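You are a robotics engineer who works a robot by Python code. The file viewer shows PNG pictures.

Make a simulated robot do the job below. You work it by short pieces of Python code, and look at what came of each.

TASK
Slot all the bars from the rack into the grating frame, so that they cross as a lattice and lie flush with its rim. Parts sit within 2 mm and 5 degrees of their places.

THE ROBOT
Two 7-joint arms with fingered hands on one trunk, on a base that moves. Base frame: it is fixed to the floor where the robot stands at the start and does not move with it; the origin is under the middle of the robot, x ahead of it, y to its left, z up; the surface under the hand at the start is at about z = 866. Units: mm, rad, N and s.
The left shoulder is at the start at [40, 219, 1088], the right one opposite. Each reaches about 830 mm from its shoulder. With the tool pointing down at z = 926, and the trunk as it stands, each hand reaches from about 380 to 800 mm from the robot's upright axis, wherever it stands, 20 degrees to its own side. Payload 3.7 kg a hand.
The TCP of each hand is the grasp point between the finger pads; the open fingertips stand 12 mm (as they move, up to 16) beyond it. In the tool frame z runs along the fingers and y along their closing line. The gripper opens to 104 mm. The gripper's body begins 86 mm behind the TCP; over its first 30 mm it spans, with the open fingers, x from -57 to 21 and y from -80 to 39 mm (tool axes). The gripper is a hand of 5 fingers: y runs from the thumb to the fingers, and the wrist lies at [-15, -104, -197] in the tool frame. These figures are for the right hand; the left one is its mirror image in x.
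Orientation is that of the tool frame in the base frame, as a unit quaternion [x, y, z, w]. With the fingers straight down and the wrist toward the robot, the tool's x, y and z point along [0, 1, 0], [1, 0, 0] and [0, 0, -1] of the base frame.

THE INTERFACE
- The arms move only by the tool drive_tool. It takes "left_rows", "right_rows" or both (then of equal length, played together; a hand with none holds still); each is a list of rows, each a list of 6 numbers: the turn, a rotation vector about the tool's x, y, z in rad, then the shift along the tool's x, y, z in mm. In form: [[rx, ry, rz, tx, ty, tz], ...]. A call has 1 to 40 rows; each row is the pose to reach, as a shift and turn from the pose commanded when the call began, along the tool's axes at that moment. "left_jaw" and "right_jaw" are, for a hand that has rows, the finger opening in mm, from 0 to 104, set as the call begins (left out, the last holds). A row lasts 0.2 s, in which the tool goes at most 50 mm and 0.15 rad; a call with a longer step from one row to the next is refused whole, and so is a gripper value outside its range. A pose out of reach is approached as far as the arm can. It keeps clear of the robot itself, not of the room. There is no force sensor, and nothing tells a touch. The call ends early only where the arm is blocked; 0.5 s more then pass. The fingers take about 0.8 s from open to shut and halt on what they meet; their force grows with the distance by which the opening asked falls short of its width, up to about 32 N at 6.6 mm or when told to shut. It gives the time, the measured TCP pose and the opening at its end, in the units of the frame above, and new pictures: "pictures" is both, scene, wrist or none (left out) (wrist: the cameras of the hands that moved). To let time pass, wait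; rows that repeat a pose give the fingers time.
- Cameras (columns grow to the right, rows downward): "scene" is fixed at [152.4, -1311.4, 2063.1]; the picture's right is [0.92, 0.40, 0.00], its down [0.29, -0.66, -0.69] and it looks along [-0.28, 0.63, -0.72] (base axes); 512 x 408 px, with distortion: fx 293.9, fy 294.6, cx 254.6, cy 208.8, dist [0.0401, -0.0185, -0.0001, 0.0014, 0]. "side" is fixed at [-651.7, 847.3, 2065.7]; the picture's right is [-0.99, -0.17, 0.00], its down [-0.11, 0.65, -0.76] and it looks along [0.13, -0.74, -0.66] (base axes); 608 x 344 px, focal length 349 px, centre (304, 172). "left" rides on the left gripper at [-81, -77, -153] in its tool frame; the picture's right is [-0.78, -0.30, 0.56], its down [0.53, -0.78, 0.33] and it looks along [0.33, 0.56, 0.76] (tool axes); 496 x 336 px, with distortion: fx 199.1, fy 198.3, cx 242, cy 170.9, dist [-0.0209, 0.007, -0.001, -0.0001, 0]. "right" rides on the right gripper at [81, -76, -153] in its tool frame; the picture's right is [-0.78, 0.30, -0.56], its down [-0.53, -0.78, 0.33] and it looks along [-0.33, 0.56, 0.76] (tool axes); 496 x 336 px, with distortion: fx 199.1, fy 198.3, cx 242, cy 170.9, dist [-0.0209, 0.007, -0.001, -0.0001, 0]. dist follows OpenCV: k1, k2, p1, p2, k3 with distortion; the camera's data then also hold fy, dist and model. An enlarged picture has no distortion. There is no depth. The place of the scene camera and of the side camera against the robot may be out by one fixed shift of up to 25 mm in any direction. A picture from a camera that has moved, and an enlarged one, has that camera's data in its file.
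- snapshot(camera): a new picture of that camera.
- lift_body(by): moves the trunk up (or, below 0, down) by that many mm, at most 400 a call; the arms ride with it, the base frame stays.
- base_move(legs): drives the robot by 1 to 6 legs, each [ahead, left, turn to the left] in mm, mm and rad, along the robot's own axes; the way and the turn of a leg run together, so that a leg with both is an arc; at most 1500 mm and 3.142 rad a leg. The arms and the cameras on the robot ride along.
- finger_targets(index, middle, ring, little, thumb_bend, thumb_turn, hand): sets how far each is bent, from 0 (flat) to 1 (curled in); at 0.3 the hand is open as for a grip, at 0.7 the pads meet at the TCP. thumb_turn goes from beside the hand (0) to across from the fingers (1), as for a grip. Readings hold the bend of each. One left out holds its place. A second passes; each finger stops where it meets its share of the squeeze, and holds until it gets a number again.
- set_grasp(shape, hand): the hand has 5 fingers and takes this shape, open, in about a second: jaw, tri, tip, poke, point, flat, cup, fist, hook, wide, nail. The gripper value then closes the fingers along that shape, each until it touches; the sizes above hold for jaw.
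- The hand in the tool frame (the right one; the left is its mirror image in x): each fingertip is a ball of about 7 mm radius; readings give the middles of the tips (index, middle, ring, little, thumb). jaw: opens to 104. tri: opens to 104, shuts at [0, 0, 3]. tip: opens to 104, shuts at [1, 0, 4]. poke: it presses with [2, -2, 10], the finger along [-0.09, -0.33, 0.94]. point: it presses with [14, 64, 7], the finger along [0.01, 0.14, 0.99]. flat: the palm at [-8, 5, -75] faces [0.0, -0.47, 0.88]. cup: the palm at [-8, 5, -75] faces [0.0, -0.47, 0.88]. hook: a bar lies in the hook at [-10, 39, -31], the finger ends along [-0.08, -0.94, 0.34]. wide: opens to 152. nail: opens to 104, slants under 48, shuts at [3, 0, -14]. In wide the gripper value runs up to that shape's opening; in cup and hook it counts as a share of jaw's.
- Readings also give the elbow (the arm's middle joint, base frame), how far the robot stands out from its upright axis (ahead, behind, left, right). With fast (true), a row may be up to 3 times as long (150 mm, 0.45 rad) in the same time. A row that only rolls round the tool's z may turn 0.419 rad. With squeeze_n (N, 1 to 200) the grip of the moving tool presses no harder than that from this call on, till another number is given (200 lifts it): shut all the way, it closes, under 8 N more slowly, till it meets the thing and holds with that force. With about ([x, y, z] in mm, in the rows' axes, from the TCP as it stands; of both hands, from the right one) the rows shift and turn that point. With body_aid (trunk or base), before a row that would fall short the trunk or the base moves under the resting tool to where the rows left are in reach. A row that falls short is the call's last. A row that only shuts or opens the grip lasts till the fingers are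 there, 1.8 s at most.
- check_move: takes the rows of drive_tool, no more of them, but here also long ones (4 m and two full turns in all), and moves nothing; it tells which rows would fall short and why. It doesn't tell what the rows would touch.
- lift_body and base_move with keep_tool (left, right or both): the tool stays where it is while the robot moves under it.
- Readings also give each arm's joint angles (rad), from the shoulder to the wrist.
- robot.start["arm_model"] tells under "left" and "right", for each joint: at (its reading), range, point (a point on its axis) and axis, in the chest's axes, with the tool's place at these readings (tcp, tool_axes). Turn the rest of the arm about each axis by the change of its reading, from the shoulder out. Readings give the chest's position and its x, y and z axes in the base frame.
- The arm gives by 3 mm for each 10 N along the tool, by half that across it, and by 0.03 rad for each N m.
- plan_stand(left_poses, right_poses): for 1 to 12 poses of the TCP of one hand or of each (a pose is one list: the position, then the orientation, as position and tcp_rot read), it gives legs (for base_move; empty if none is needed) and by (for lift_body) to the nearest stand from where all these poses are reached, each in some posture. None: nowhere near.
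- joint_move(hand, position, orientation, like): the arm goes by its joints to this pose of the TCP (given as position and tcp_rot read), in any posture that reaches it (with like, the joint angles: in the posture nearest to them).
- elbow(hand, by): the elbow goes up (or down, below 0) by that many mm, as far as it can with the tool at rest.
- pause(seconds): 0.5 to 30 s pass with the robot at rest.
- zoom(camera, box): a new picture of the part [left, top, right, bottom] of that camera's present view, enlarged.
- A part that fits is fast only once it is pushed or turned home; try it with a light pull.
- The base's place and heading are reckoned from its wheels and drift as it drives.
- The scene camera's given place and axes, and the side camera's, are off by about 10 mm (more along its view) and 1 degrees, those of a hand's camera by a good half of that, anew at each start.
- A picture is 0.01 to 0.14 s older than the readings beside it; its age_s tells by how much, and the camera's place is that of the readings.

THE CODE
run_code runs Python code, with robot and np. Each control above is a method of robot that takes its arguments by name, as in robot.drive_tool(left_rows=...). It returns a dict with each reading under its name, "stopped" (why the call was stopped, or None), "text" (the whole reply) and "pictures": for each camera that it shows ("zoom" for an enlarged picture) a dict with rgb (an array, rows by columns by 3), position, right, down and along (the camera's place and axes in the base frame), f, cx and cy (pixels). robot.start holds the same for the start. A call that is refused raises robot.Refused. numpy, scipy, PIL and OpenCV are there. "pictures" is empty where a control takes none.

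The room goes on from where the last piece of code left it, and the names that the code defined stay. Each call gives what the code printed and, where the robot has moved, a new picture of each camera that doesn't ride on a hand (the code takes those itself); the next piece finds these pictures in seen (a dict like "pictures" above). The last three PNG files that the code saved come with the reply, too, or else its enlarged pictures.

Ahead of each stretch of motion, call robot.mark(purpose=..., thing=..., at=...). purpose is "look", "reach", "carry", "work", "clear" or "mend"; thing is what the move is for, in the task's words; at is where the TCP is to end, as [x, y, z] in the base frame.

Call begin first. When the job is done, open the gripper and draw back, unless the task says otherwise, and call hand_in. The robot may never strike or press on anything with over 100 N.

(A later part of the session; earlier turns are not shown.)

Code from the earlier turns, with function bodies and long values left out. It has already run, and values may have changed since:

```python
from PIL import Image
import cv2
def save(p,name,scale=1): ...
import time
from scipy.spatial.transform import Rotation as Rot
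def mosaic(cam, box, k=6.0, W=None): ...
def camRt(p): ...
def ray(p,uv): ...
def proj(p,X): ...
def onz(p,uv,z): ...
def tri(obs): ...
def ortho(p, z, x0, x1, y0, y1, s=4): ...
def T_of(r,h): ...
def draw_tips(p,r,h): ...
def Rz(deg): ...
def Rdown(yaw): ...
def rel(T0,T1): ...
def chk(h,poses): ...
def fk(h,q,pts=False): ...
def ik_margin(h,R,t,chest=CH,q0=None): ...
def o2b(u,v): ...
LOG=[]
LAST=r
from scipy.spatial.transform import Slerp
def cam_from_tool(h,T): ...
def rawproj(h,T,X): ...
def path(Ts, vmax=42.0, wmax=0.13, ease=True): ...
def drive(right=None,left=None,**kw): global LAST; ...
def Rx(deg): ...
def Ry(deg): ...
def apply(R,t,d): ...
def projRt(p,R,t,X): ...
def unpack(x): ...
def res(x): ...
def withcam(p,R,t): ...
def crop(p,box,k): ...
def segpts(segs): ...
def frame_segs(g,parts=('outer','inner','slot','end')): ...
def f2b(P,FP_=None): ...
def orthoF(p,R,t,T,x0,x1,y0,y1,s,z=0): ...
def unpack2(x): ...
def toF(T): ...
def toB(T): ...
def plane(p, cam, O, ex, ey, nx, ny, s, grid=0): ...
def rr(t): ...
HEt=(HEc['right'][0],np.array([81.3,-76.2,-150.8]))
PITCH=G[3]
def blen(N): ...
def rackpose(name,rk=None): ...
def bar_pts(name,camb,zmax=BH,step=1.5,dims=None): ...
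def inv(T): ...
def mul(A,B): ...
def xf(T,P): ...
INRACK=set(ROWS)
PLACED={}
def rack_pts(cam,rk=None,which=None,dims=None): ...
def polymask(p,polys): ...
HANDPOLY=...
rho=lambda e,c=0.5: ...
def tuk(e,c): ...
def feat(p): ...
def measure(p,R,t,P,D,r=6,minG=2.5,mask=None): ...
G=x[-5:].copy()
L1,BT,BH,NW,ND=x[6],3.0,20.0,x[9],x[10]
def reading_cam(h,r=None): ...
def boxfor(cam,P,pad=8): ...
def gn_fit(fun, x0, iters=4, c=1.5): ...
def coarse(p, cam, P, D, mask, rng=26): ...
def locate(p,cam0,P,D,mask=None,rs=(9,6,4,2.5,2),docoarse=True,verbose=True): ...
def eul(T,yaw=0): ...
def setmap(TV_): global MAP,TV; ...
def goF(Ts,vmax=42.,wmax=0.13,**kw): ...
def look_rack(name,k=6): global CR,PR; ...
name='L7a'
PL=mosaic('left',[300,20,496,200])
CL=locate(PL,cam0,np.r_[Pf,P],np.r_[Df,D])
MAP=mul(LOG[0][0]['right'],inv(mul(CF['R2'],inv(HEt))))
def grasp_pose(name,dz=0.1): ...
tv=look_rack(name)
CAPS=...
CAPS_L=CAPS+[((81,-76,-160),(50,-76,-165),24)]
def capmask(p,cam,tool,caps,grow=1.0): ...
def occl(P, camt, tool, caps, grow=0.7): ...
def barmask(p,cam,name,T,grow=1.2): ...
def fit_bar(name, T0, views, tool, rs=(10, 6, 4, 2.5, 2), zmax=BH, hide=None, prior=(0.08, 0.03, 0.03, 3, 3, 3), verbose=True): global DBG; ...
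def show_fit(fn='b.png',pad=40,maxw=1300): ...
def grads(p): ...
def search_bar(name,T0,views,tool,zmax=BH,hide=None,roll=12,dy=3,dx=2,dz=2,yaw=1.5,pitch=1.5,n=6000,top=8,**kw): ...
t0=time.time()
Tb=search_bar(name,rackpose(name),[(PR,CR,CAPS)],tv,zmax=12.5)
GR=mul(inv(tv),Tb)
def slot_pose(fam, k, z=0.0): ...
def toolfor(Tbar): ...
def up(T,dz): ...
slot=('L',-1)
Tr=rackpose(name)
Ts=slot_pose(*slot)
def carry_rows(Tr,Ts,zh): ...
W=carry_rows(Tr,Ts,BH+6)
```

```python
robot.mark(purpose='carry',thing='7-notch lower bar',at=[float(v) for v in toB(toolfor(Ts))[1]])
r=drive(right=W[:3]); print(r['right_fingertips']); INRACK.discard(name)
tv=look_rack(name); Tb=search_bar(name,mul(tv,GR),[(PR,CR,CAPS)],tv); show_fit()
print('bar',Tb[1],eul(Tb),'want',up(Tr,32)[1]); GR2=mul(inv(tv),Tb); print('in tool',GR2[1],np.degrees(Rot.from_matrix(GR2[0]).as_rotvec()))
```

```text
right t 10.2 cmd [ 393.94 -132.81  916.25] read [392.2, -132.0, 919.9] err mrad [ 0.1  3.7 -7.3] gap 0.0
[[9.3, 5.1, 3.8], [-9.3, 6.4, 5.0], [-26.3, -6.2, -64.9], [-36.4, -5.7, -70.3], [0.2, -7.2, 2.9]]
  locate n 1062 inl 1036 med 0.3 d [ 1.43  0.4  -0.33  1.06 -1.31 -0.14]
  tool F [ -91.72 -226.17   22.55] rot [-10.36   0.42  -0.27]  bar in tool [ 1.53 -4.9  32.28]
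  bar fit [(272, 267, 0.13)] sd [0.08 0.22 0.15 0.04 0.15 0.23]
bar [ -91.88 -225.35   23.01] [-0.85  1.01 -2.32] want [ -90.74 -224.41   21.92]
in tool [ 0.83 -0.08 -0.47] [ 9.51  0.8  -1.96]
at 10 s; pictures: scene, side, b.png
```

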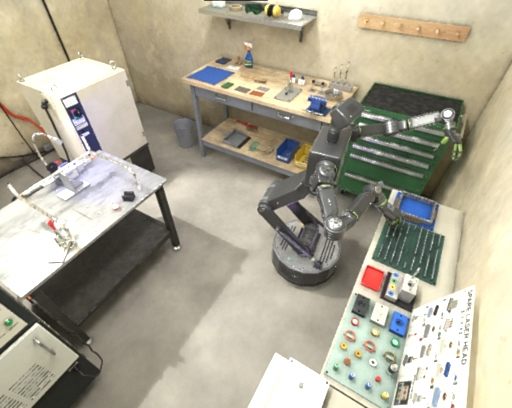

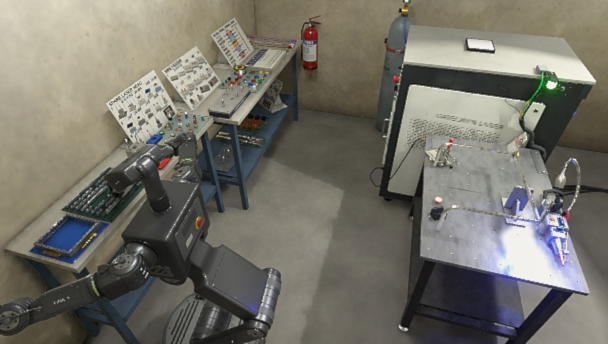

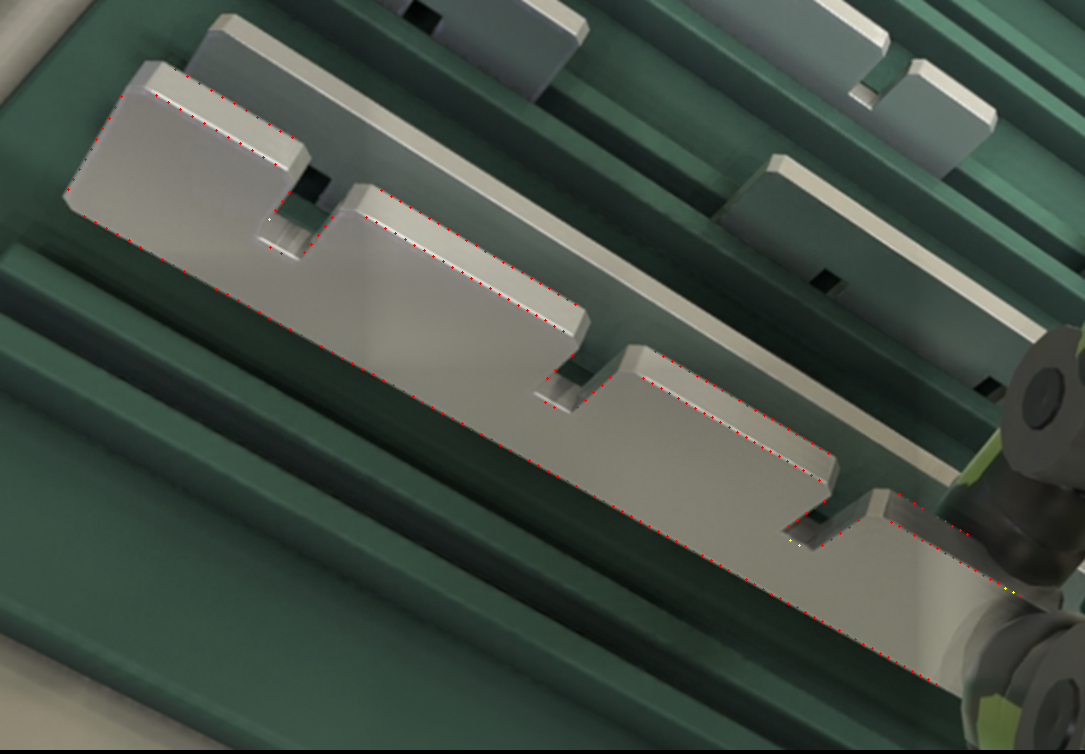

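```python
GR=GR2; setmap(tv)
W=carry_rows(Tr,Ts,BH+6)[3:]
r=drive(right=W); print(r['right_fingertips'])
def frame_pts():
    P,D=frame_segs(G)
    if PLACED:
        k=np.ones(len(P),bool)
        for n,(sl,T) in PLACED.items():
            q=xf(inv(slot_pose(*sl)),P); k&=np.abs(q[:,1])>2.6
            k|=np.abs(P[:,:2]).max(1)>G[0]-0.1
        P,D=P[k],D[k]
    return P,D
def look_frame(name=None,T0=None,k=6,search=True,both=True,**kw):
    global PR,CR,PL,CL
    P,D=frame_pts(); cam0=reading_cam('right'); tool0=mul(cam0,inv(HEt))
    Q=P[~occl(P,cam0[1],tool0,CAPS)]
    if name: Q=np.r_[Q,xf(mul(tool0,GR) if T0 is None else T0,[[blen(int(name[1]))/2,0,0],[blen(int(name[1]))/2,0,20],[-15,0,0],[-15,0,20]])]
    bx=boxfor(cam0,Q); bx[2]=min(bx[2],400)
    PR=mosaic('right',bx,k); m=polymask(PR,[HANDPOLY])|capmask(PR,cam0,tool0,CAPS,2)
    if name: m|=barmask(PR,cam0,name,mul(tool0,GR) if T0 is None else T0,3)
    CR=locate(PR,cam0,P,D,m); tv=mul(CR,inv(HEt))
    if name and T0 is None: T0=mul(tv,GR)
    views=[(PR,CR,CAPS)]
    if both:
        PL=mosaic('left',boxfor(CL,np.r_[P,P+[0,0,35]],4),k); m=capmask(PL,CL,tv,CAPS_L,3)
        if name: m|=barmask(PL,CL,name,T0,2)
        CL=locate(PL,CL,P,D,m,rs=(4,2.5,2)); views.append((PL,CL,CAPS_L))
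    if not name: return tv,None
    Tb=search_bar(name,T0,views,tv,**kw) if search else fit_bar(name,T0,views,tv,rs=(5,3,2.5,2),**kw)
    return tv,Tb
def report(name,slot,Tb):
    S=slot_pose(*slot); E=mul(inv(S),Tb); Lh=blen(int(name[1]))/2-3
    b=xf(E,[[Lh,0,BH],[-Lh,0,BH],[0,0,BH]])
    print('  bottom: side %+.2f %+.2f  along %+.2f  height %+.2f %+.2f | roll,pitch,yaw'%(b[0,1],b[1,1],b[2,0],-b[0,2],-b[1,2]),np.degrees(Rot.from_matrix(E[0]).as_rotvec()))
    return b
tv,Tb=look_frame(name,roll=4,dy=1.5,dx=1.5,dz=1.5); show_fit(); report(name,slot,Tb); save(PR,'a.png',0.55)
GR2=mul(inv(tv),Tb); print('in tool',GR2[1],np.degrees(Rot.from_matrix(GR2[0]).as_rotvec()))
```

```text
right t 13.2 cmd [492.64  64.   919.25] read [492.4, 66.3, 921.6] err mrad [-2.4 -5.9 -9. ] gap 0.0
[[9.4, 4.9, 2.6], [-9.3, 6.4, 5.0], [-25.5, -5.2, -66.0], [-37.4, -6.0, -70.0], [0.2, -7.2, 2.9]]
  locate n 464 inl 445 med 0.16 d [ 1.35 -0.02 -0.26  2.09  0.05  2.05]
  locate n 590 inl 566 med 0.18 d [-0.23  0.83 -0.32 -0.98  0.45  0.36]
  bar fit [(274, 272, 0.12), (343, 326, 0.25)] sd [0.06 0.02 0.02 0.02 0.02 0.02]
  bottom: side +0.86 +4.42  along -0.22  height +7.74 +3.53 | roll,pitch,yaw [-1.75  1.35 -1.1 ]
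in tool [ 0.72 -0.2  -0.45] [ 7.88  2.89 -3.04]
at 13 s; pictures: scene, side, b.png, a.png
```

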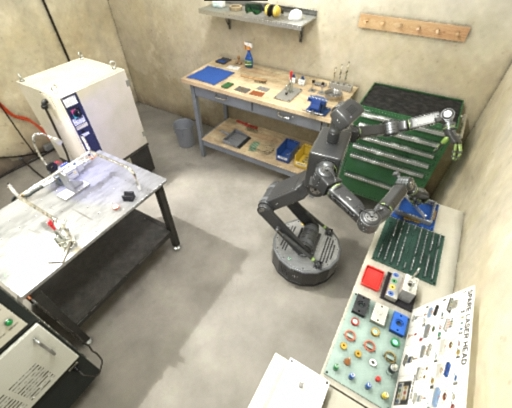

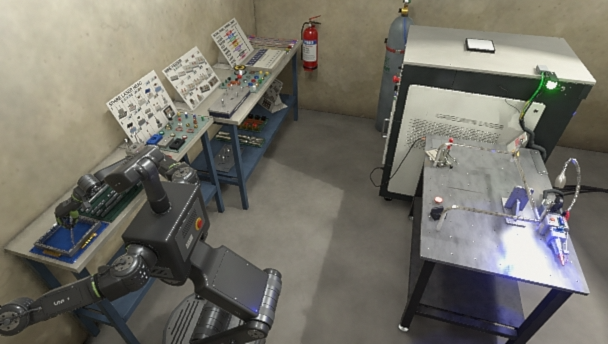

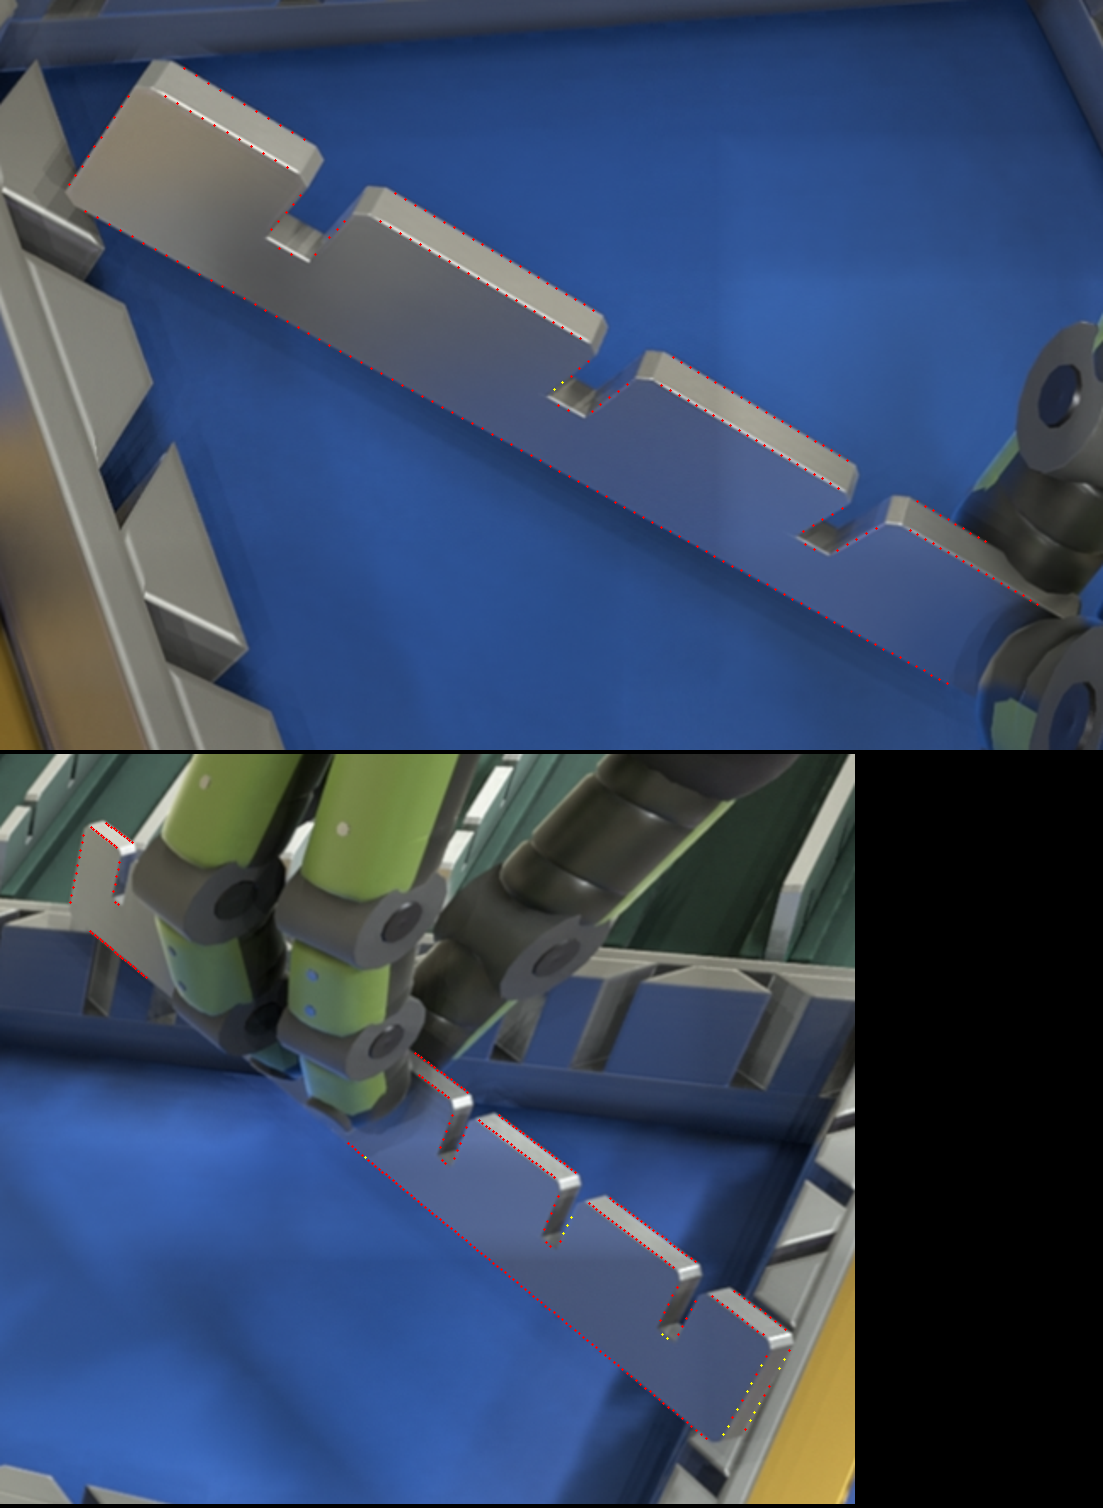

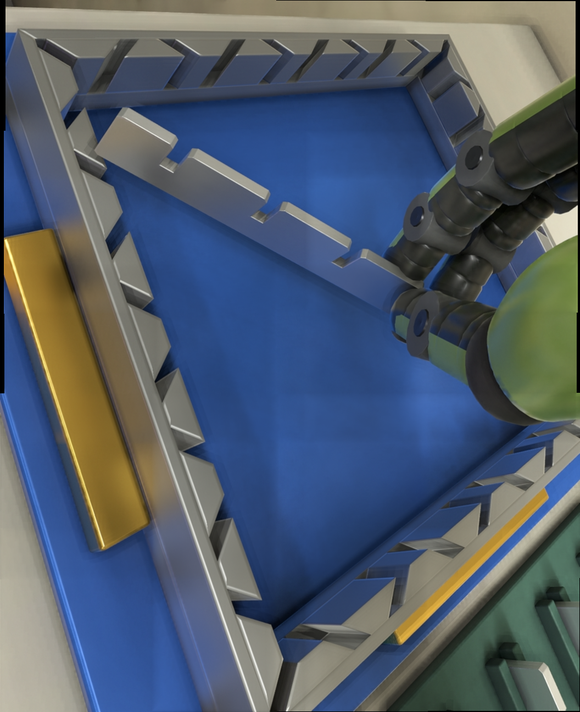

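```python
def ginfo(G_): return np.r_[G_[1],np.degrees(Rot.from_matrix(G_[0]).as_rotvec())]
GR=GR2; setmap(tv)
tgt=toolfor(up(Ts,BH+2.5))
r=drive(right=[mul(MAP,tgt)]); print(r['right_fingertips'],r['right_joint angles'])
tv,Tb=look_frame(name,roll=2,dy=1,dx=1,dz=1); report(name,slot,Tb)
GR2=mul(inv(tv),Tb); print('in tool',ginfo(GR2),'tool err',ginfo(mul(inv(tgt),tv)))
```

```text
right t 13.9 cmd [490.57  63.28 916.14] read [490.1, 66.6, 917.9] err mrad [ 2.4 -5.   0.4] gap 0.0
[[9.4, 4.9, 2.6], [-9.3, 6.4, 5.0], [-25.5, -5.2, -66.0], [-37.4, -6.0, -70.0], [0.2, -7.2, 2.9]] [1.438, 0.62, -1.342, 1.899, -2.145, 1.148, -2.44]
  locate n 457 inl 435 med 0.17 d [ 1.91 -0.7  -2.05  1.97  1.13  0.91]
  locate n 575 inl 565 med 0.17 d [ 0.13 -0.18  0.22  0.07  0.07  0.06]
  bar fit [(275, 269, 0.1), (331, 316, 0.17)] sd [0.06 0.02 0.02 0.02 0.02 0.02]
  bottom: side +0.26 -0.61  along +0.45  height +2.26 +1.86 | roll,pitch,yaw [0.08 0.13 0.27]
in tool [ 0.68 -0.24 -0.52  7.8   2.89 -3.02] tool err [ 0.46 -0.19  0.47  0.18  0.09  0.25]
at 14 s; pictures: scene, side, 389_zoom.png, 390_zoom.png, 391_zoom.png
```

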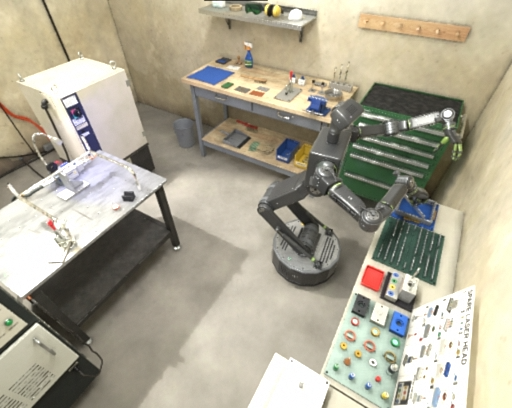

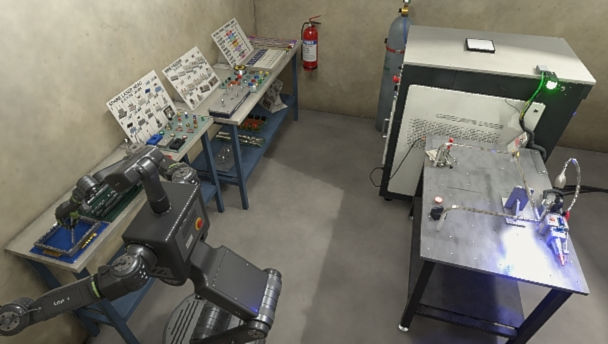

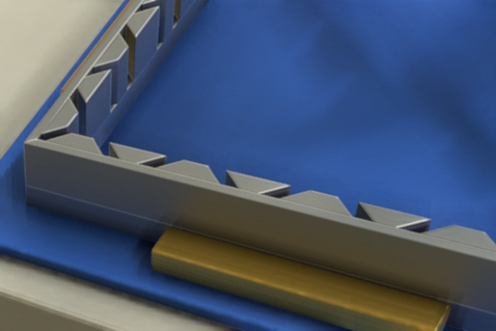

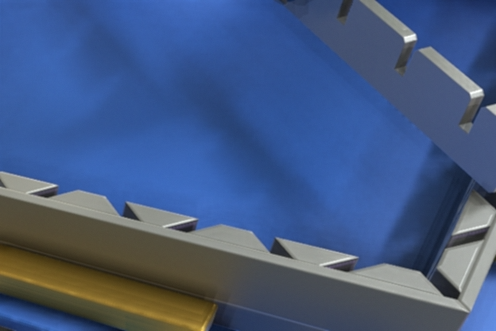

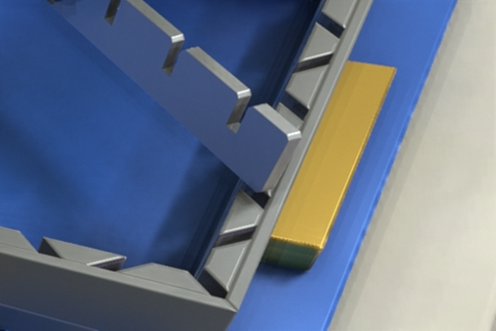

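```python
def step_to(z,rows=1,**kw):
    global GR,tgt
    GR=mul(inv(tv),Tb); setmap(tv); tgt=toolfor(up(Ts,BH+z)); return drive(right=[mul(MAP,tgt)]*rows,**kw)
def remeasure(**kw):
    global tv,Tb
    kw={**dict(roll=2,dy=1,dx=1,dz=1),**kw}
    tv,Tb=look_frame(name,**kw); b=report(name,slot,Tb)
    print('  in tool',ginfo(mul(inv(tv),Tb)),'tool err',ginfo(mul(inv(tgt),tv))); show_fit(maxw=700); return b
step_to(0.7); b=remeasure()
```

```text
right t 14.3 cmd [490.94  63.07 914.78] read [488.5, 65.5, 916.5] err mrad [-5.  -2.6 -5.2] gap 0.0
  locate n 453 inl 433 med 0.16 d [ 0.9  -0.65 -1.02  1.98 -0.3   2.22]
  locate n 575 inl 564 med 0.16 d [ 0.04 -0.09  0.12  0.1  -0.11 -0.07]
  bar fit [(275, 270, 0.11), (333, 320, 0.19)] sd [0.06 0.02 0.02 0.02 0.02 0.02]
  bottom: side -1.06 -0.47  along -0.12  height +0.96 +0.97 | roll,pitch,yaw [-0.21 -0.   -0.19]
  in tool [ 0.7  -0.18 -0.54  7.81  2.85 -3.05] tool err [-0.2  -0.84 -0.35 -0.23  0.07 -0.14]
at 14 s; pictures: scene, side, b.png
```

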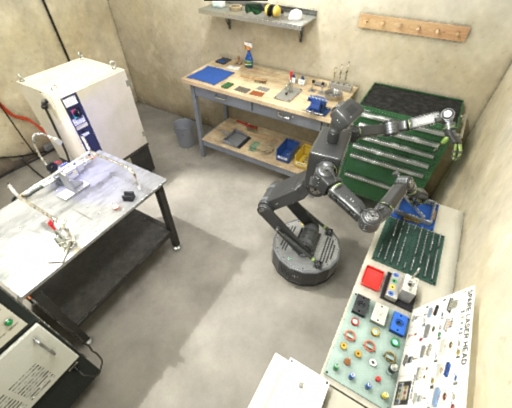

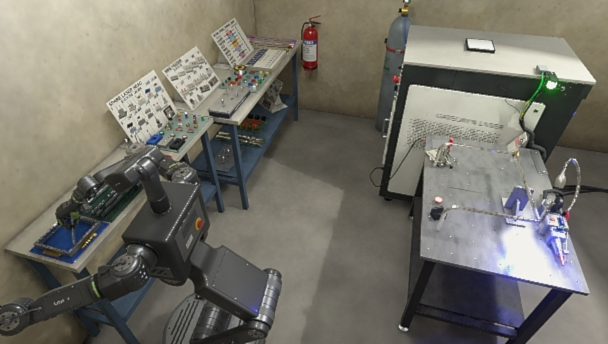

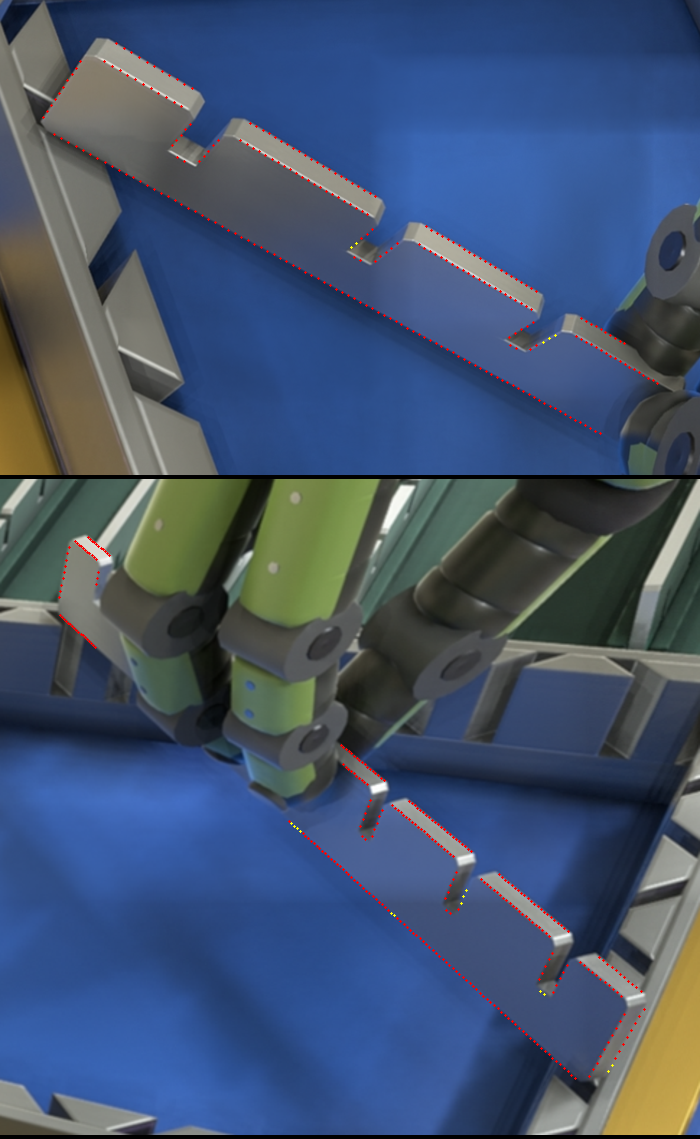

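```python
print(LAST['right_joint angles'],LAST['chest position'])
r=step_to(0.9,rows=3); print(r['right_joint angles'],r['chest position']); b=remeasure()
```

```text
[1.433, 0.627, -1.342, 1.904, -2.15, 1.138, -2.447] [-26.4, 104.1, 1081.9]
right t 15.0 cmd [491.52  63.68 914.72] read [489.9, 66.4, 915.4] err mrad [ 2.9 -1.2 -9.3] gap 0.0
[1.436, 0.618, -1.344, 1.895, -2.142, 1.143, -2.45] [-26.3, 104.3, 1081.9]
  locate n 450 inl 432 med 0.16 d [ 3.12 -1.03 -1.87  2.55  0.38  1.72]
  locate n 574 inl 564 med 0.17 d [-0.08  0.   -0.24 -0.12  0.14  0.04]
  bar fit [(275, 269, 0.09), (332, 323, 0.18)] sd [0.06 0.02 0.02 0.02 0.02 0.02]
  bottom: side -0.54 +0.20  along +1.08  height +0.28 -0.07 | roll,pitch,yaw [ 0.31  0.11 -0.23]
  in tool [ 0.69 -0.18 -0.52  7.78  2.89 -3.05] tool err [ 1.09 -0.22  0.71  0.34  0.09 -0.23]
at 15 s; pictures: scene, side, b.png
```

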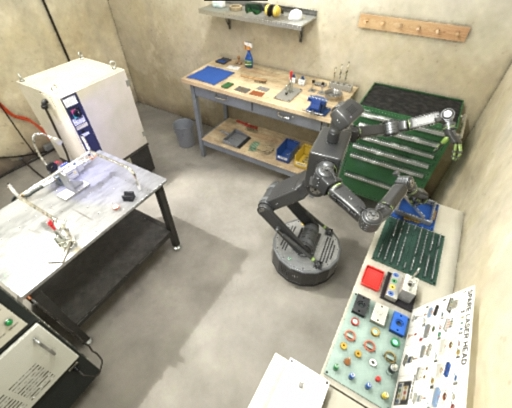

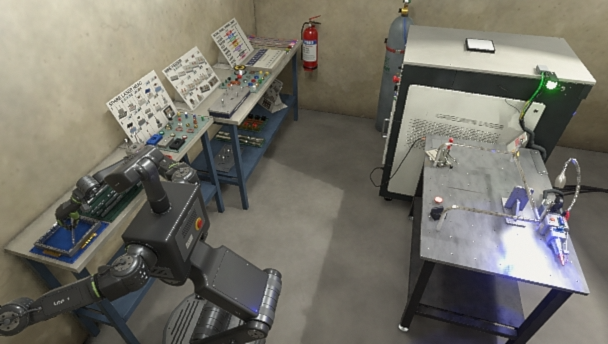

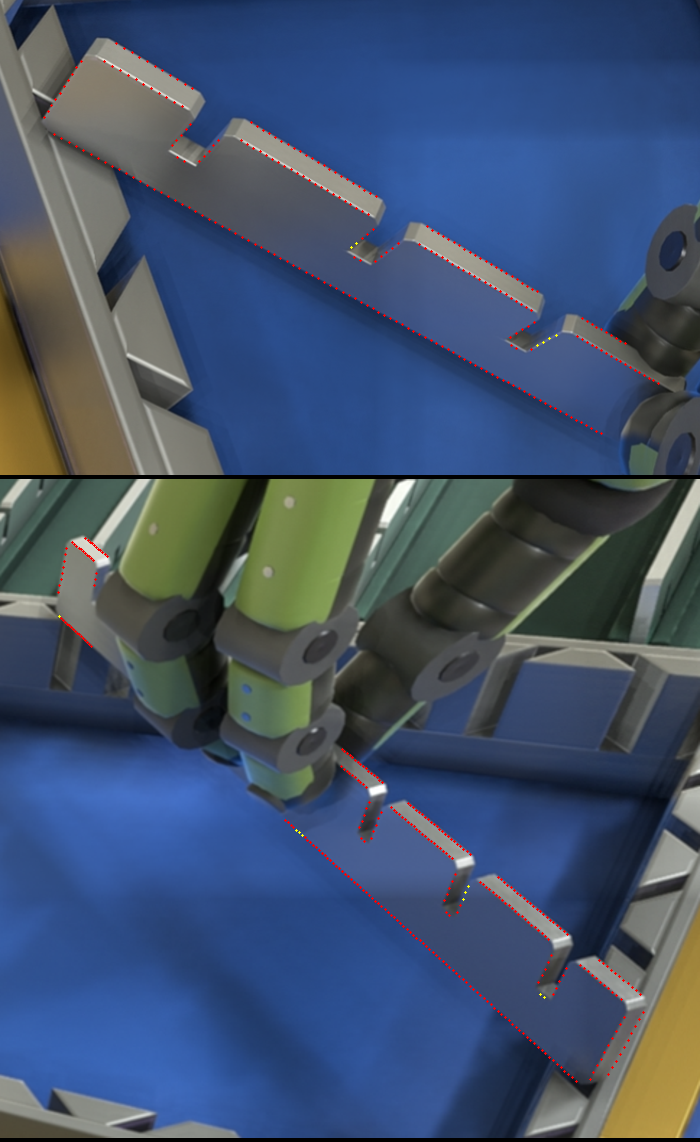

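```python
def jac(q):
    T0=fk('right',q); J=[]
    for i in range(7):
        d=np.zeros(7); d[i]=1e-5; J.append(np.array(rel(T0,fk('right',q+d)))/1e-5)
    return np.array(J).T
for i in range(len(LOG)-4,len(LOG)):
    c0_,r0=LOG[i-1]; c1,r1=LOG[i]; q0=np.array(r0['right_joint angles']); q1=np.array(r1['right_joint angles'])
    if i==len(LOG)-4: continue
    J=jac(q0); dx=np.array(rel(c0_['right'],c1['right'])); dq=np.linalg.pinv(J)@dx; N=np.linalg.svd(J)[2][-1]
    a=q1-q0; dq2=dq+N*(N@(a-dq))
    print('cmd dx',dx*[1e3,1e3,1e3,1,1,1]); print(' by joints',(J@a)*[1e3,1e3,1e3,1,1,1]); print(' dq min',dq*1e3); print(' dq fit',dq2*1e3); print(' dq act',a*1e3); print(' diff  ',(a-dq2)*1e3, r0['chest position'],r1['chest position'])
print((J*np.array([1,1,1,1e-3,1e-3,1e-3])[:,None]))
for c,r_ in LOG: print(r_['t'],r_['left_joint angles'],r_['left_position'],r_['chest position'],r_['trunk travel left (down, up)'])
```

```text
cmd dx [ 30.05 -27.42  14.22   0.67  -2.57   2.71]
 by joints [ 35.11 -24.54  19.06   0.83  -2.8    3.19]
 dq min [ 13.81 -18.87 -14.25   0.57 -13.13  47.53  22.5 ]
 dq fit [ 13.52 -18.93 -13.89   0.57 -13.22  47.74  22.35]
 dq act [ 14. -21. -14.  -2. -10.  52.  26.]
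 diff   [ 0.48 -2.07 -0.11 -2.57  3.22  4.26  3.65] [-26.3, 104.2, 1081.9] [-26.3, 104.3, 1081.9]
cmd dx [-1.79 -1.51 -4.92 -0.34 -0.01  1.39]
 by joints [-6.62 -1.78 -6.96 -0.9  -0.7   1.01]
 dq min [-2.82  1.66 -1.56 -0.28 -2.27 -5.85 -5.7 ]
 dq fit [-3.28  1.57 -0.99 -0.28 -2.44 -5.5  -5.94]
 dq act [ -5.   7.   0.   5.  -5. -10.  -7.]
 diff   [-1.72  5.43  0.99  5.28 -2.56 -4.5  -1.06] [-26.3, 104.3, 1081.9] [-26.4, 104.1, 1081.9]
cmd dx [ 3.82 -0.6   3.01  0.17  0.81  0.17]
 by joints [ 8.56  1.74 -1.5   1.61  1.01  0.75]
 dq min [ 1.92 -4.99 -0.87 -4.98  1.14  4.63  1.87]
 dq fit [ 2.25 -4.93 -1.29 -4.98  1.25  4.38  2.05]
 dq act [ 3. -9. -2. -9.  8.  5. -3.]
 diff   [ 0.75 -4.07 -0.71 -4.02  6.75  0.62 -5.05] [-26.4, 104.1, 1081.9] [-26.3, 104.3, 1081.9]
[[-0.81  0.12 -0.94 -0.2   0.58  0.77  0.  ]
 [-0.58 -0.25  0.29  0.04  0.81 -0.51  0.6 ]
 [-0.05  0.96  0.2  -0.98 -0.08  0.39  0.8 ]
 [-0.12 -0.51 -0.02  0.35  0.17 -0.14  0.04]
 [ 0.2  -0.15  0.2  -0.13 -0.12 -0.15  0.01]
 [-0.45  0.03 -0.4  -0.08  0.05  0.09 -0.01]]
5.4 [1.477, 0.668, -0.693, 0.74, 1.663, -1.588, -0.546] [585.0, 410.4, 1033.3] [-27.0, 103.1, 1087.7] [-325.0, 146.0]
6.7 [1.477, 0.668, -0.693, 0.737, 1.663, -1.588, -0.546] [584.8, 410.5, 1033.5] [-27.5, 103.2, 1087.8] [-325.0, 146.0]
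7.4 [1.478, 0.667, -0.693, 0.735, 1.662, -1.588, -0.548] [584.7, 410.4, 1033.5] [-28.0, 103.6, 1086.4] [-325.0, 146.0]
8.1 [1.478, 0.668, -0.693, 0.737, 1.663, -1.588, -0.546] [585.0, 410.2, 1033.7] [-27.6, 102.7, 1086.9] [-325.0, 146.0]
9.2 [1.478, 0.668, -0.693, 0.737, 1.663, -1.588, -0.546] [585.0, 410.5, 1033.4] [-27.7, 102.8, 1086.9] [-325.0, 146.0]
10.2 [1.478, 0.668, -0.693, 0.737, 1.663, -1.588, -0.546] [585.1, 410.4, 1033.5] [-27.5, 102.9, 1086.9] [-325.0, 146.0]
13.2 [1.492, 0.667, -0.693, 0.731, 1.662, -1.597, -0.543] [586.0, 412.6, 1033.6] [-26.3, 104.2, 1081.9] [-325.0, 146.0]
13.9 [1.492, 0.667, -0.693, 0.731, 1.662, -1.597, -0.543] [586.1, 412.7, 1033.5] [-26.3, 104.3, 1081.9] [-319.0, 152.0]
14.3 [1.492, 0.667, -0.693, 0.731, 1.662, -1.597, -0.543] [586.0, 412.5, 1033.6] [-26.4, 104.1, 1081.9] [-319.0, 152.0]
15.0 [1.492, 0.667, -0.693, 0.731, 1.662, -1.595, -0.543] [586.1, 412.7, 1033.5] [-26.3, 104.3, 1081.9] [-319.0, 152.0]
at 15 s; pictures: none, as the robot has not moved
```

```python
GR=mul(inv(tv),Tb); setmap(tv)
def off(T,x=0,y=0,z=0,roll=0,pitch=0,yaw=0):
    # bar pose shifted along its slot's axes (z up), turned about the middle of its lower edge
    R=Rot.from_rotvec(np.radians([roll,pitch,yaw])).as_matrix(); c=np.array([0,0,BH])
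    return mul(T,(R,np.array([x,y,-z])+c-R@c))
rows=[off(Ts,0.5,0,BH+0.1),off(Ts,0.3,0,BH-0.8),off(Ts,0.3,0,BH-1.8),off(Ts,0.3,0,BH-2.8)]
tgt=toolfor(rows[-1]); r=drive(right=[mul(MAP,toolfor(T)) for T in rows]); print(r['right_joint angles'])
def hide_rim(P,camt):
    # points under the rim that the frame's walls or the placed bars hide
    out=np.zeros(len(P),bool); low=P[:,2]<0.3
    for f in np.linspace(0,1,8):
        zz=P[:,2]*(1-f)+0.3*f; Q=P+(camt-P)*((zz-P[:,2])/(camt[2]-P[:,2]))[:,None]
        m=np.abs(Q[:,:2]).max(1); out|=low&(m>G[2]-0.7)&(m<G[0]+0.7)
    for n,(sl,T) in PLACED.items():
        if n==name: continue
        Ti=inv(T); a=xf(Ti,P); c=xf(Ti,camt)
        for yy in(-2.2,0,2.2):
            u=(yy-a[:,1])/(c[1]-a[:,1]+1e-9); q=a+(c-a)*u[:,None]
            out|=(u>-0.004)&(u<1)&(q[:,2]>-0.7)&(q[:,2]<BH+0.7)&(np.abs(q[:,0])<blen(int(n[1]))/2+0.7)
    return out
b=remeasure(hide=hide_rim)
```

```text
right t 16.3 cmd [492.03  63.15 911.81] read [490.7, 63.5, 914.4] err mrad [ 0.3 -2.3 -3.6] gap 0.0
[1.429, 0.627, -1.346, 1.908, -2.161, 1.14, -2.436]
  locate n 448 inl 427 med 0.15 d [ 0.11  0.26 -0.93  2.6  -0.64  1.28]
  locate n 580 inl 568 med 0.17 d [ 0.01 -0.01  0.1   0.08 -0.09 -0.05]
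  bar fit [(262, 257, 0.09), (307, 297, 0.16)] sd [0.06 0.03 0.02 0.02 0.02 0.03]
  bottom: side +0.43 -3.04  along -1.24  height -4.47 +0.62 | roll,pitch,yaw [-0.72 -1.62  1.09]
  in tool [ 0.67 -0.3  -0.56  7.12  1.26 -2.34] tool err [-1.08 -1.25 -0.97 -0.09 -0.06  0.28]
at 16 s; pictures: scene, side, b.png
```

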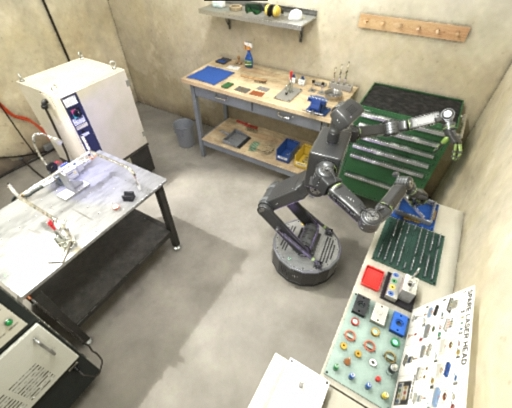

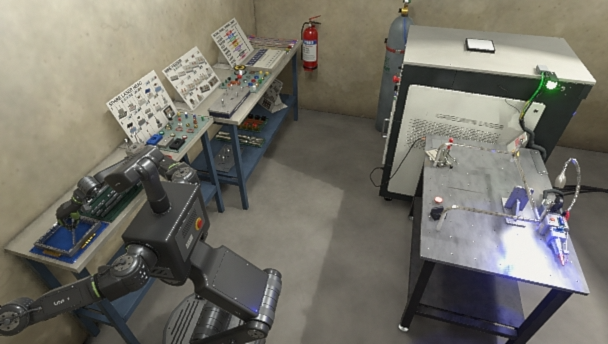

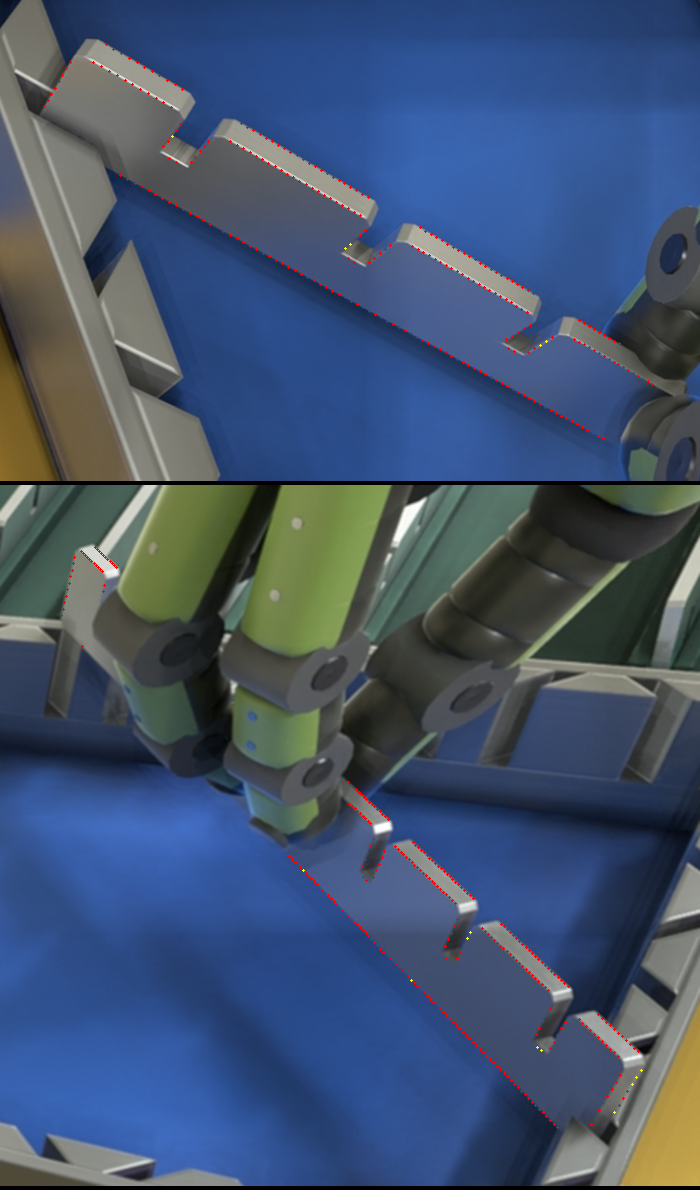

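```python
def show_end(sg=-1,k=8,fn='a.png',half=70):
    c=projRt(PL,*CL,xf(Tb,[sg*(blen(int(name[1]))/2-5),0,15])); l,t=(c-half).astype(int)
    im=np.array(crop(PL,(l,t,l+2*half,t+2*half),k)); raw=im.copy()
    P,D=bar_pts(name,xf(inv(Tb),CL[1]),step=0.7)
    for q in projRt(PL,*CL,xf(Tb,P)): cv2.circle(im,(int((q[0]-l+.5)*k),int((q[1]-t+.5)*k)),1,(255,0,0),-1)
    for q in projRt(PL,*CL,frame_segs(G)[0]): cv2.circle(im,(int((q[0]-l+.5)*k),int((q[1]-t+.5)*k)),2,(0,255,0),-1)
    Image.fromarray(np.hstack([raw,im])).save(fn)
show_end(k=5)
```

```text
at 16 s; pictures: a.png
```

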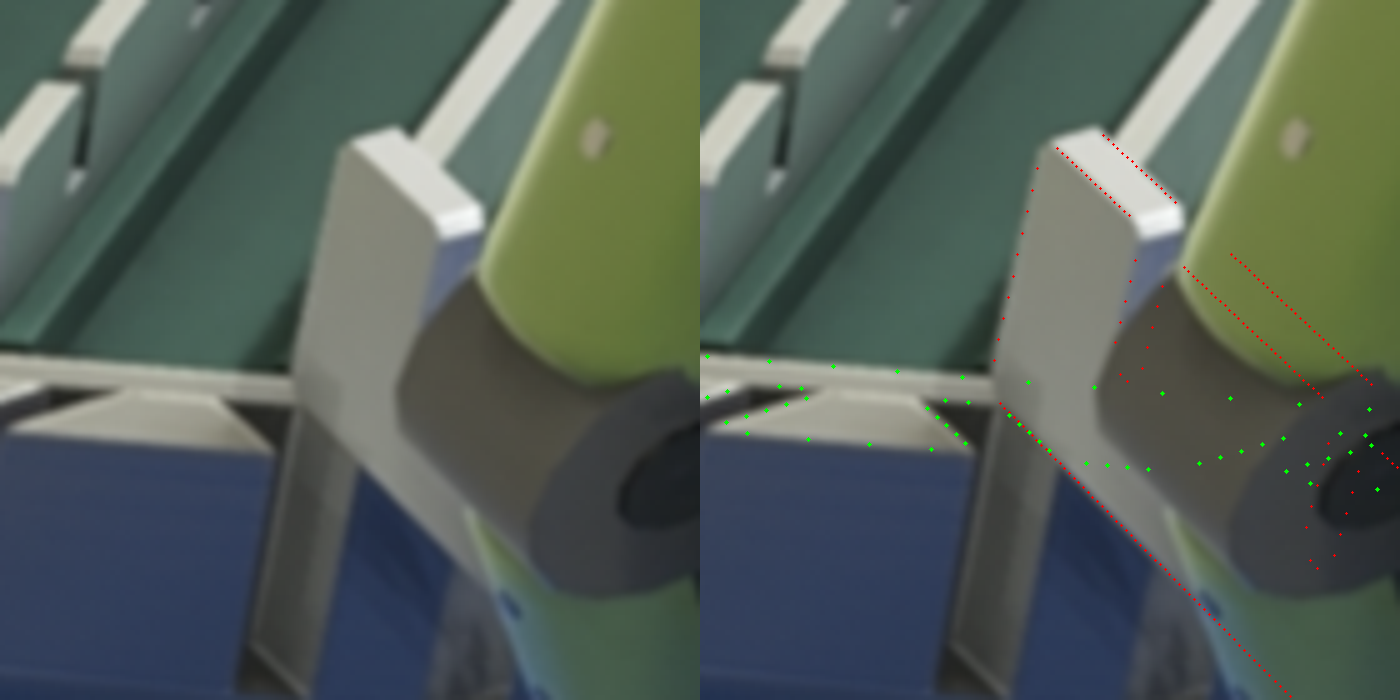

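```python
def ends(s1,s2,h1,h2,x=0,roll=0):
    # bar pose from side offset and height of its lower edge at the +x and -x ends
    Lh=blen(int(name[1]))/2-3
    return off(Ts,x,(s1+s2)/2,BH+(h1+h2)/2,roll,np.degrees((h1-h2)/(2*Lh)),np.degrees((s1-s2)/(2*Lh)))
def run(rows,**kw):
    global GR,tgt
    GR=mul(inv(tv),Tb); setmap(tv); tgt=toolfor(rows[-1])
    r=drive(right=[mul(MAP,toolfor(T)) for T in rows],**kw); print('  q',r['right_joint angles'],r['right_fingertips'][:2],r['right_fingertips'][4]); return r
rows=[ends(0.2,-1.8,-4,0.4,-0.6),ends(0,-0.9,-4,-0.4,-0.3),ends(0,-0.2,-4,-1.0,-0.2),ends(0,0.4,-4,-1.6,-0.2)]
report(name,slot,rows[-1])
robot.mark(purpose='carry',thing='7-notch lower bar',at=[float(v) for v in toB(toolfor(Ts))[1]])
run(rows); b=remeasure(hide=hide_rim)
```

```text
bottom: side +0.00 +0.40  along -0.20  height -4.00 -1.60 | roll,pitch,yaw [-0.   -0.76 -0.13]
right t 17.4 cmd [492.94  64.84 910.93] read [490.1, 66.5, 911.6] err mrad [-4.4 -6.7  0.6] gap 0.0
  q [1.428, 0.62, -1.346, 1.885, -2.131, 1.127, -2.468] [[9.4, 5.0, 3.7], [-8.1, 5.5, 3.1]] [0.2, -7.2, 2.9]
  locate n 442 inl 422 med 0.16 d [ 2.09 -0.38 -0.76  1.9  -0.81  1.08]
  locate n 586 inl 574 med 0.17 d [ 0.05  0.01  0.04  0.02 -0.02  0.07]
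  bar fit [(260, 254, 0.09), (309, 301, 0.16)] sd [0.06 0.03 0.02 0.03 0.02 0.03]
  bottom: side +0.42 +1.41  along -0.17  height -5.53 -1.08 | roll,pitch,yaw [-0.23 -1.41 -0.31]
  in tool [ 0.66 -0.39 -0.6   7.07  0.87 -2.7 ] tool err [ 0.3   0.64  0.61 -0.2  -0.24  0.13]
at 17 s; pictures: scene, side, b.png
```

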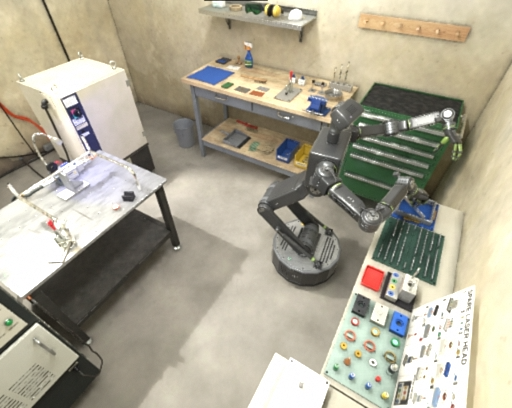

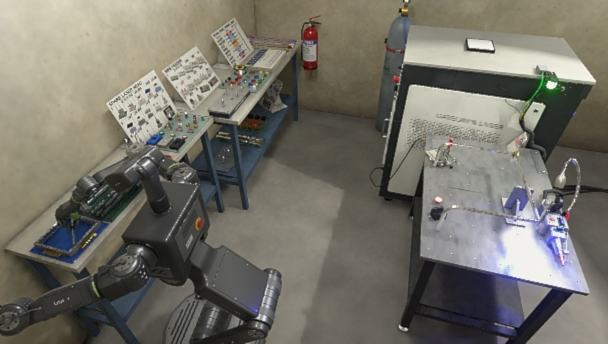

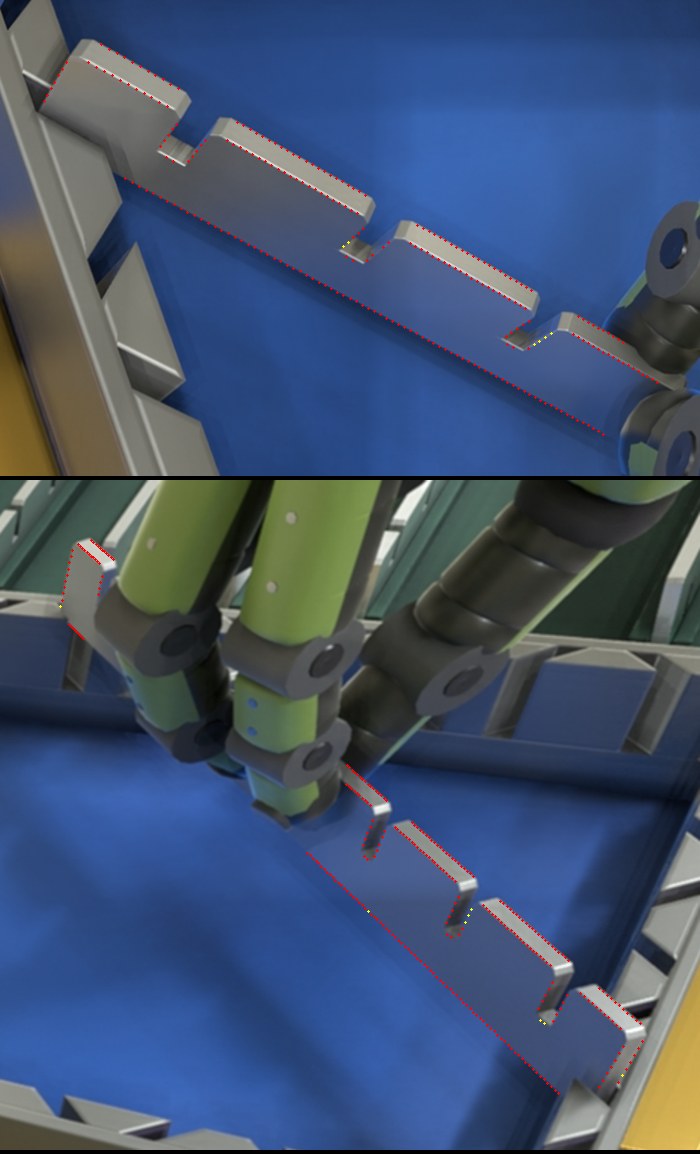

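```python
show_end(k=6,half=55)
for vs in ([(PR,CR,CAPS)],[(PL,CL,CAPS_L)]):
    T_=fit_bar(name,Tb,vs,tv,rs=(2.5,2),hide=hide_rim); report(name,slot,T_)
```

```text
bar fit [(260, 256, 0.08)] sd [0.08 0.29 0.18 0.04 0.17 0.27]
  bottom: side +0.45 +1.60  along -0.16  height -5.55 -1.44 | roll,pitch,yaw [-0.26 -1.3  -0.37]
  bar fit [(309, 302, 0.12)] sd [0.22 0.17 0.14 0.82 0.73 0.84]
  bottom: side +0.65 +1.61  along +0.15  height -5.17 -0.72 | roll,pitch,yaw [ 0.09 -1.41 -0.3 ]
at 17 s; pictures: a.png
```

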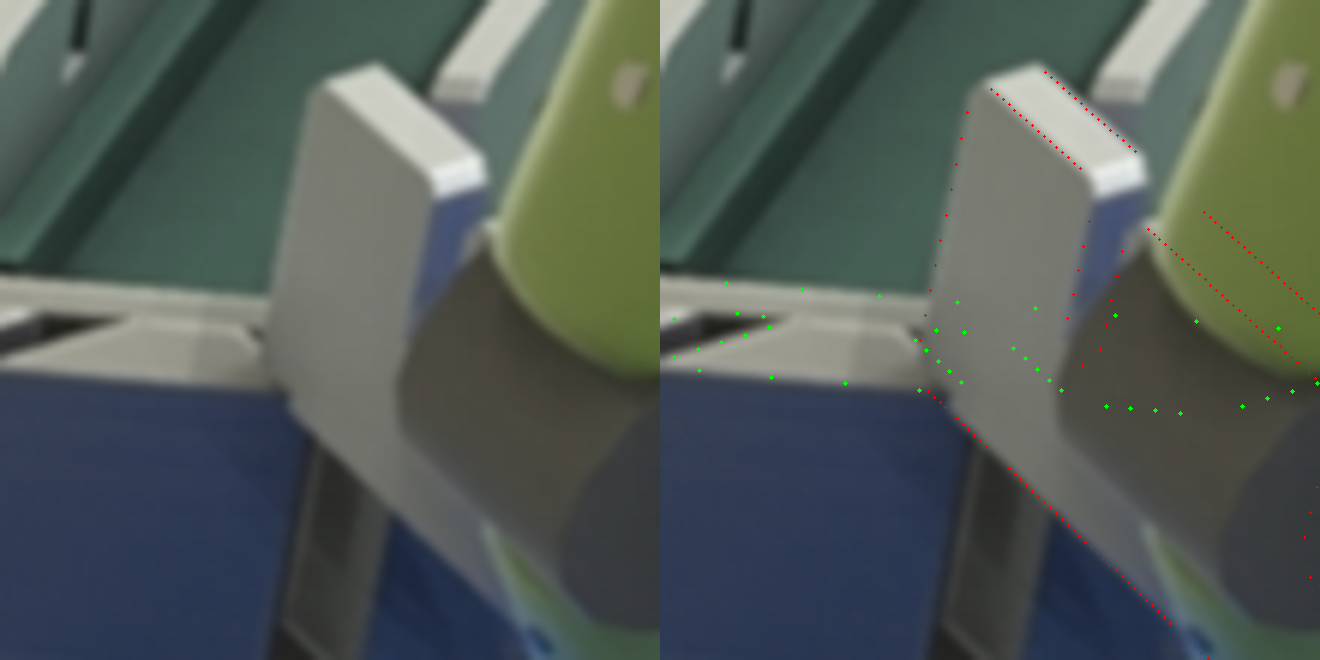

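```python
rows=[ends(0.2,0.8,-5.5,-1.3,0),ends(0.2,0.3,-5.5,-2.2,0),ends(0.2,0.3,-5.5,-3.7,0),ends(0.2,0.3,-6,-6,0)]
run(rows); b=remeasure(hide=hide_rim)
```

```text
right t 18.5 cmd [492.66  64.25 908.23] read [490.7, 64.6, 910.0] err mrad [-3.1 -4.5 -4. ] gap 0.0
  q [1.419, 0.628, -1.34, 1.878, -2.108, 1.114, -2.475] [[9.4, 5.0, 3.7], [-9.1, 5.8, 4.2]] [0.2, -7.2, 2.9]
  locate n 441 inl 423 med 0.18 d [ 1.89  0.48 -0.82  1.09 -0.78  1.69]
  locate n 576 inl 564 med 0.16 d [-0.05 -0.01 -0.08 -0.03  0.03  0.03]
  bar fit [(258, 252, 0.09), (299, 289, 0.17)] sd [0.06 0.03 0.02 0.03 0.02 0.03]
  bottom: side -0.23 -0.32  along +0.25  height -5.71 -7.55 | roll,pitch,yaw [-0.47  0.58  0.03]
  in tool [ 0.78 -0.26 -0.43  6.48  1.28 -2.36] tool err [-0.1  -0.89  0.38  0.14  0.18 -0.23]
at 19 s; pictures: scene, side, b.png
```

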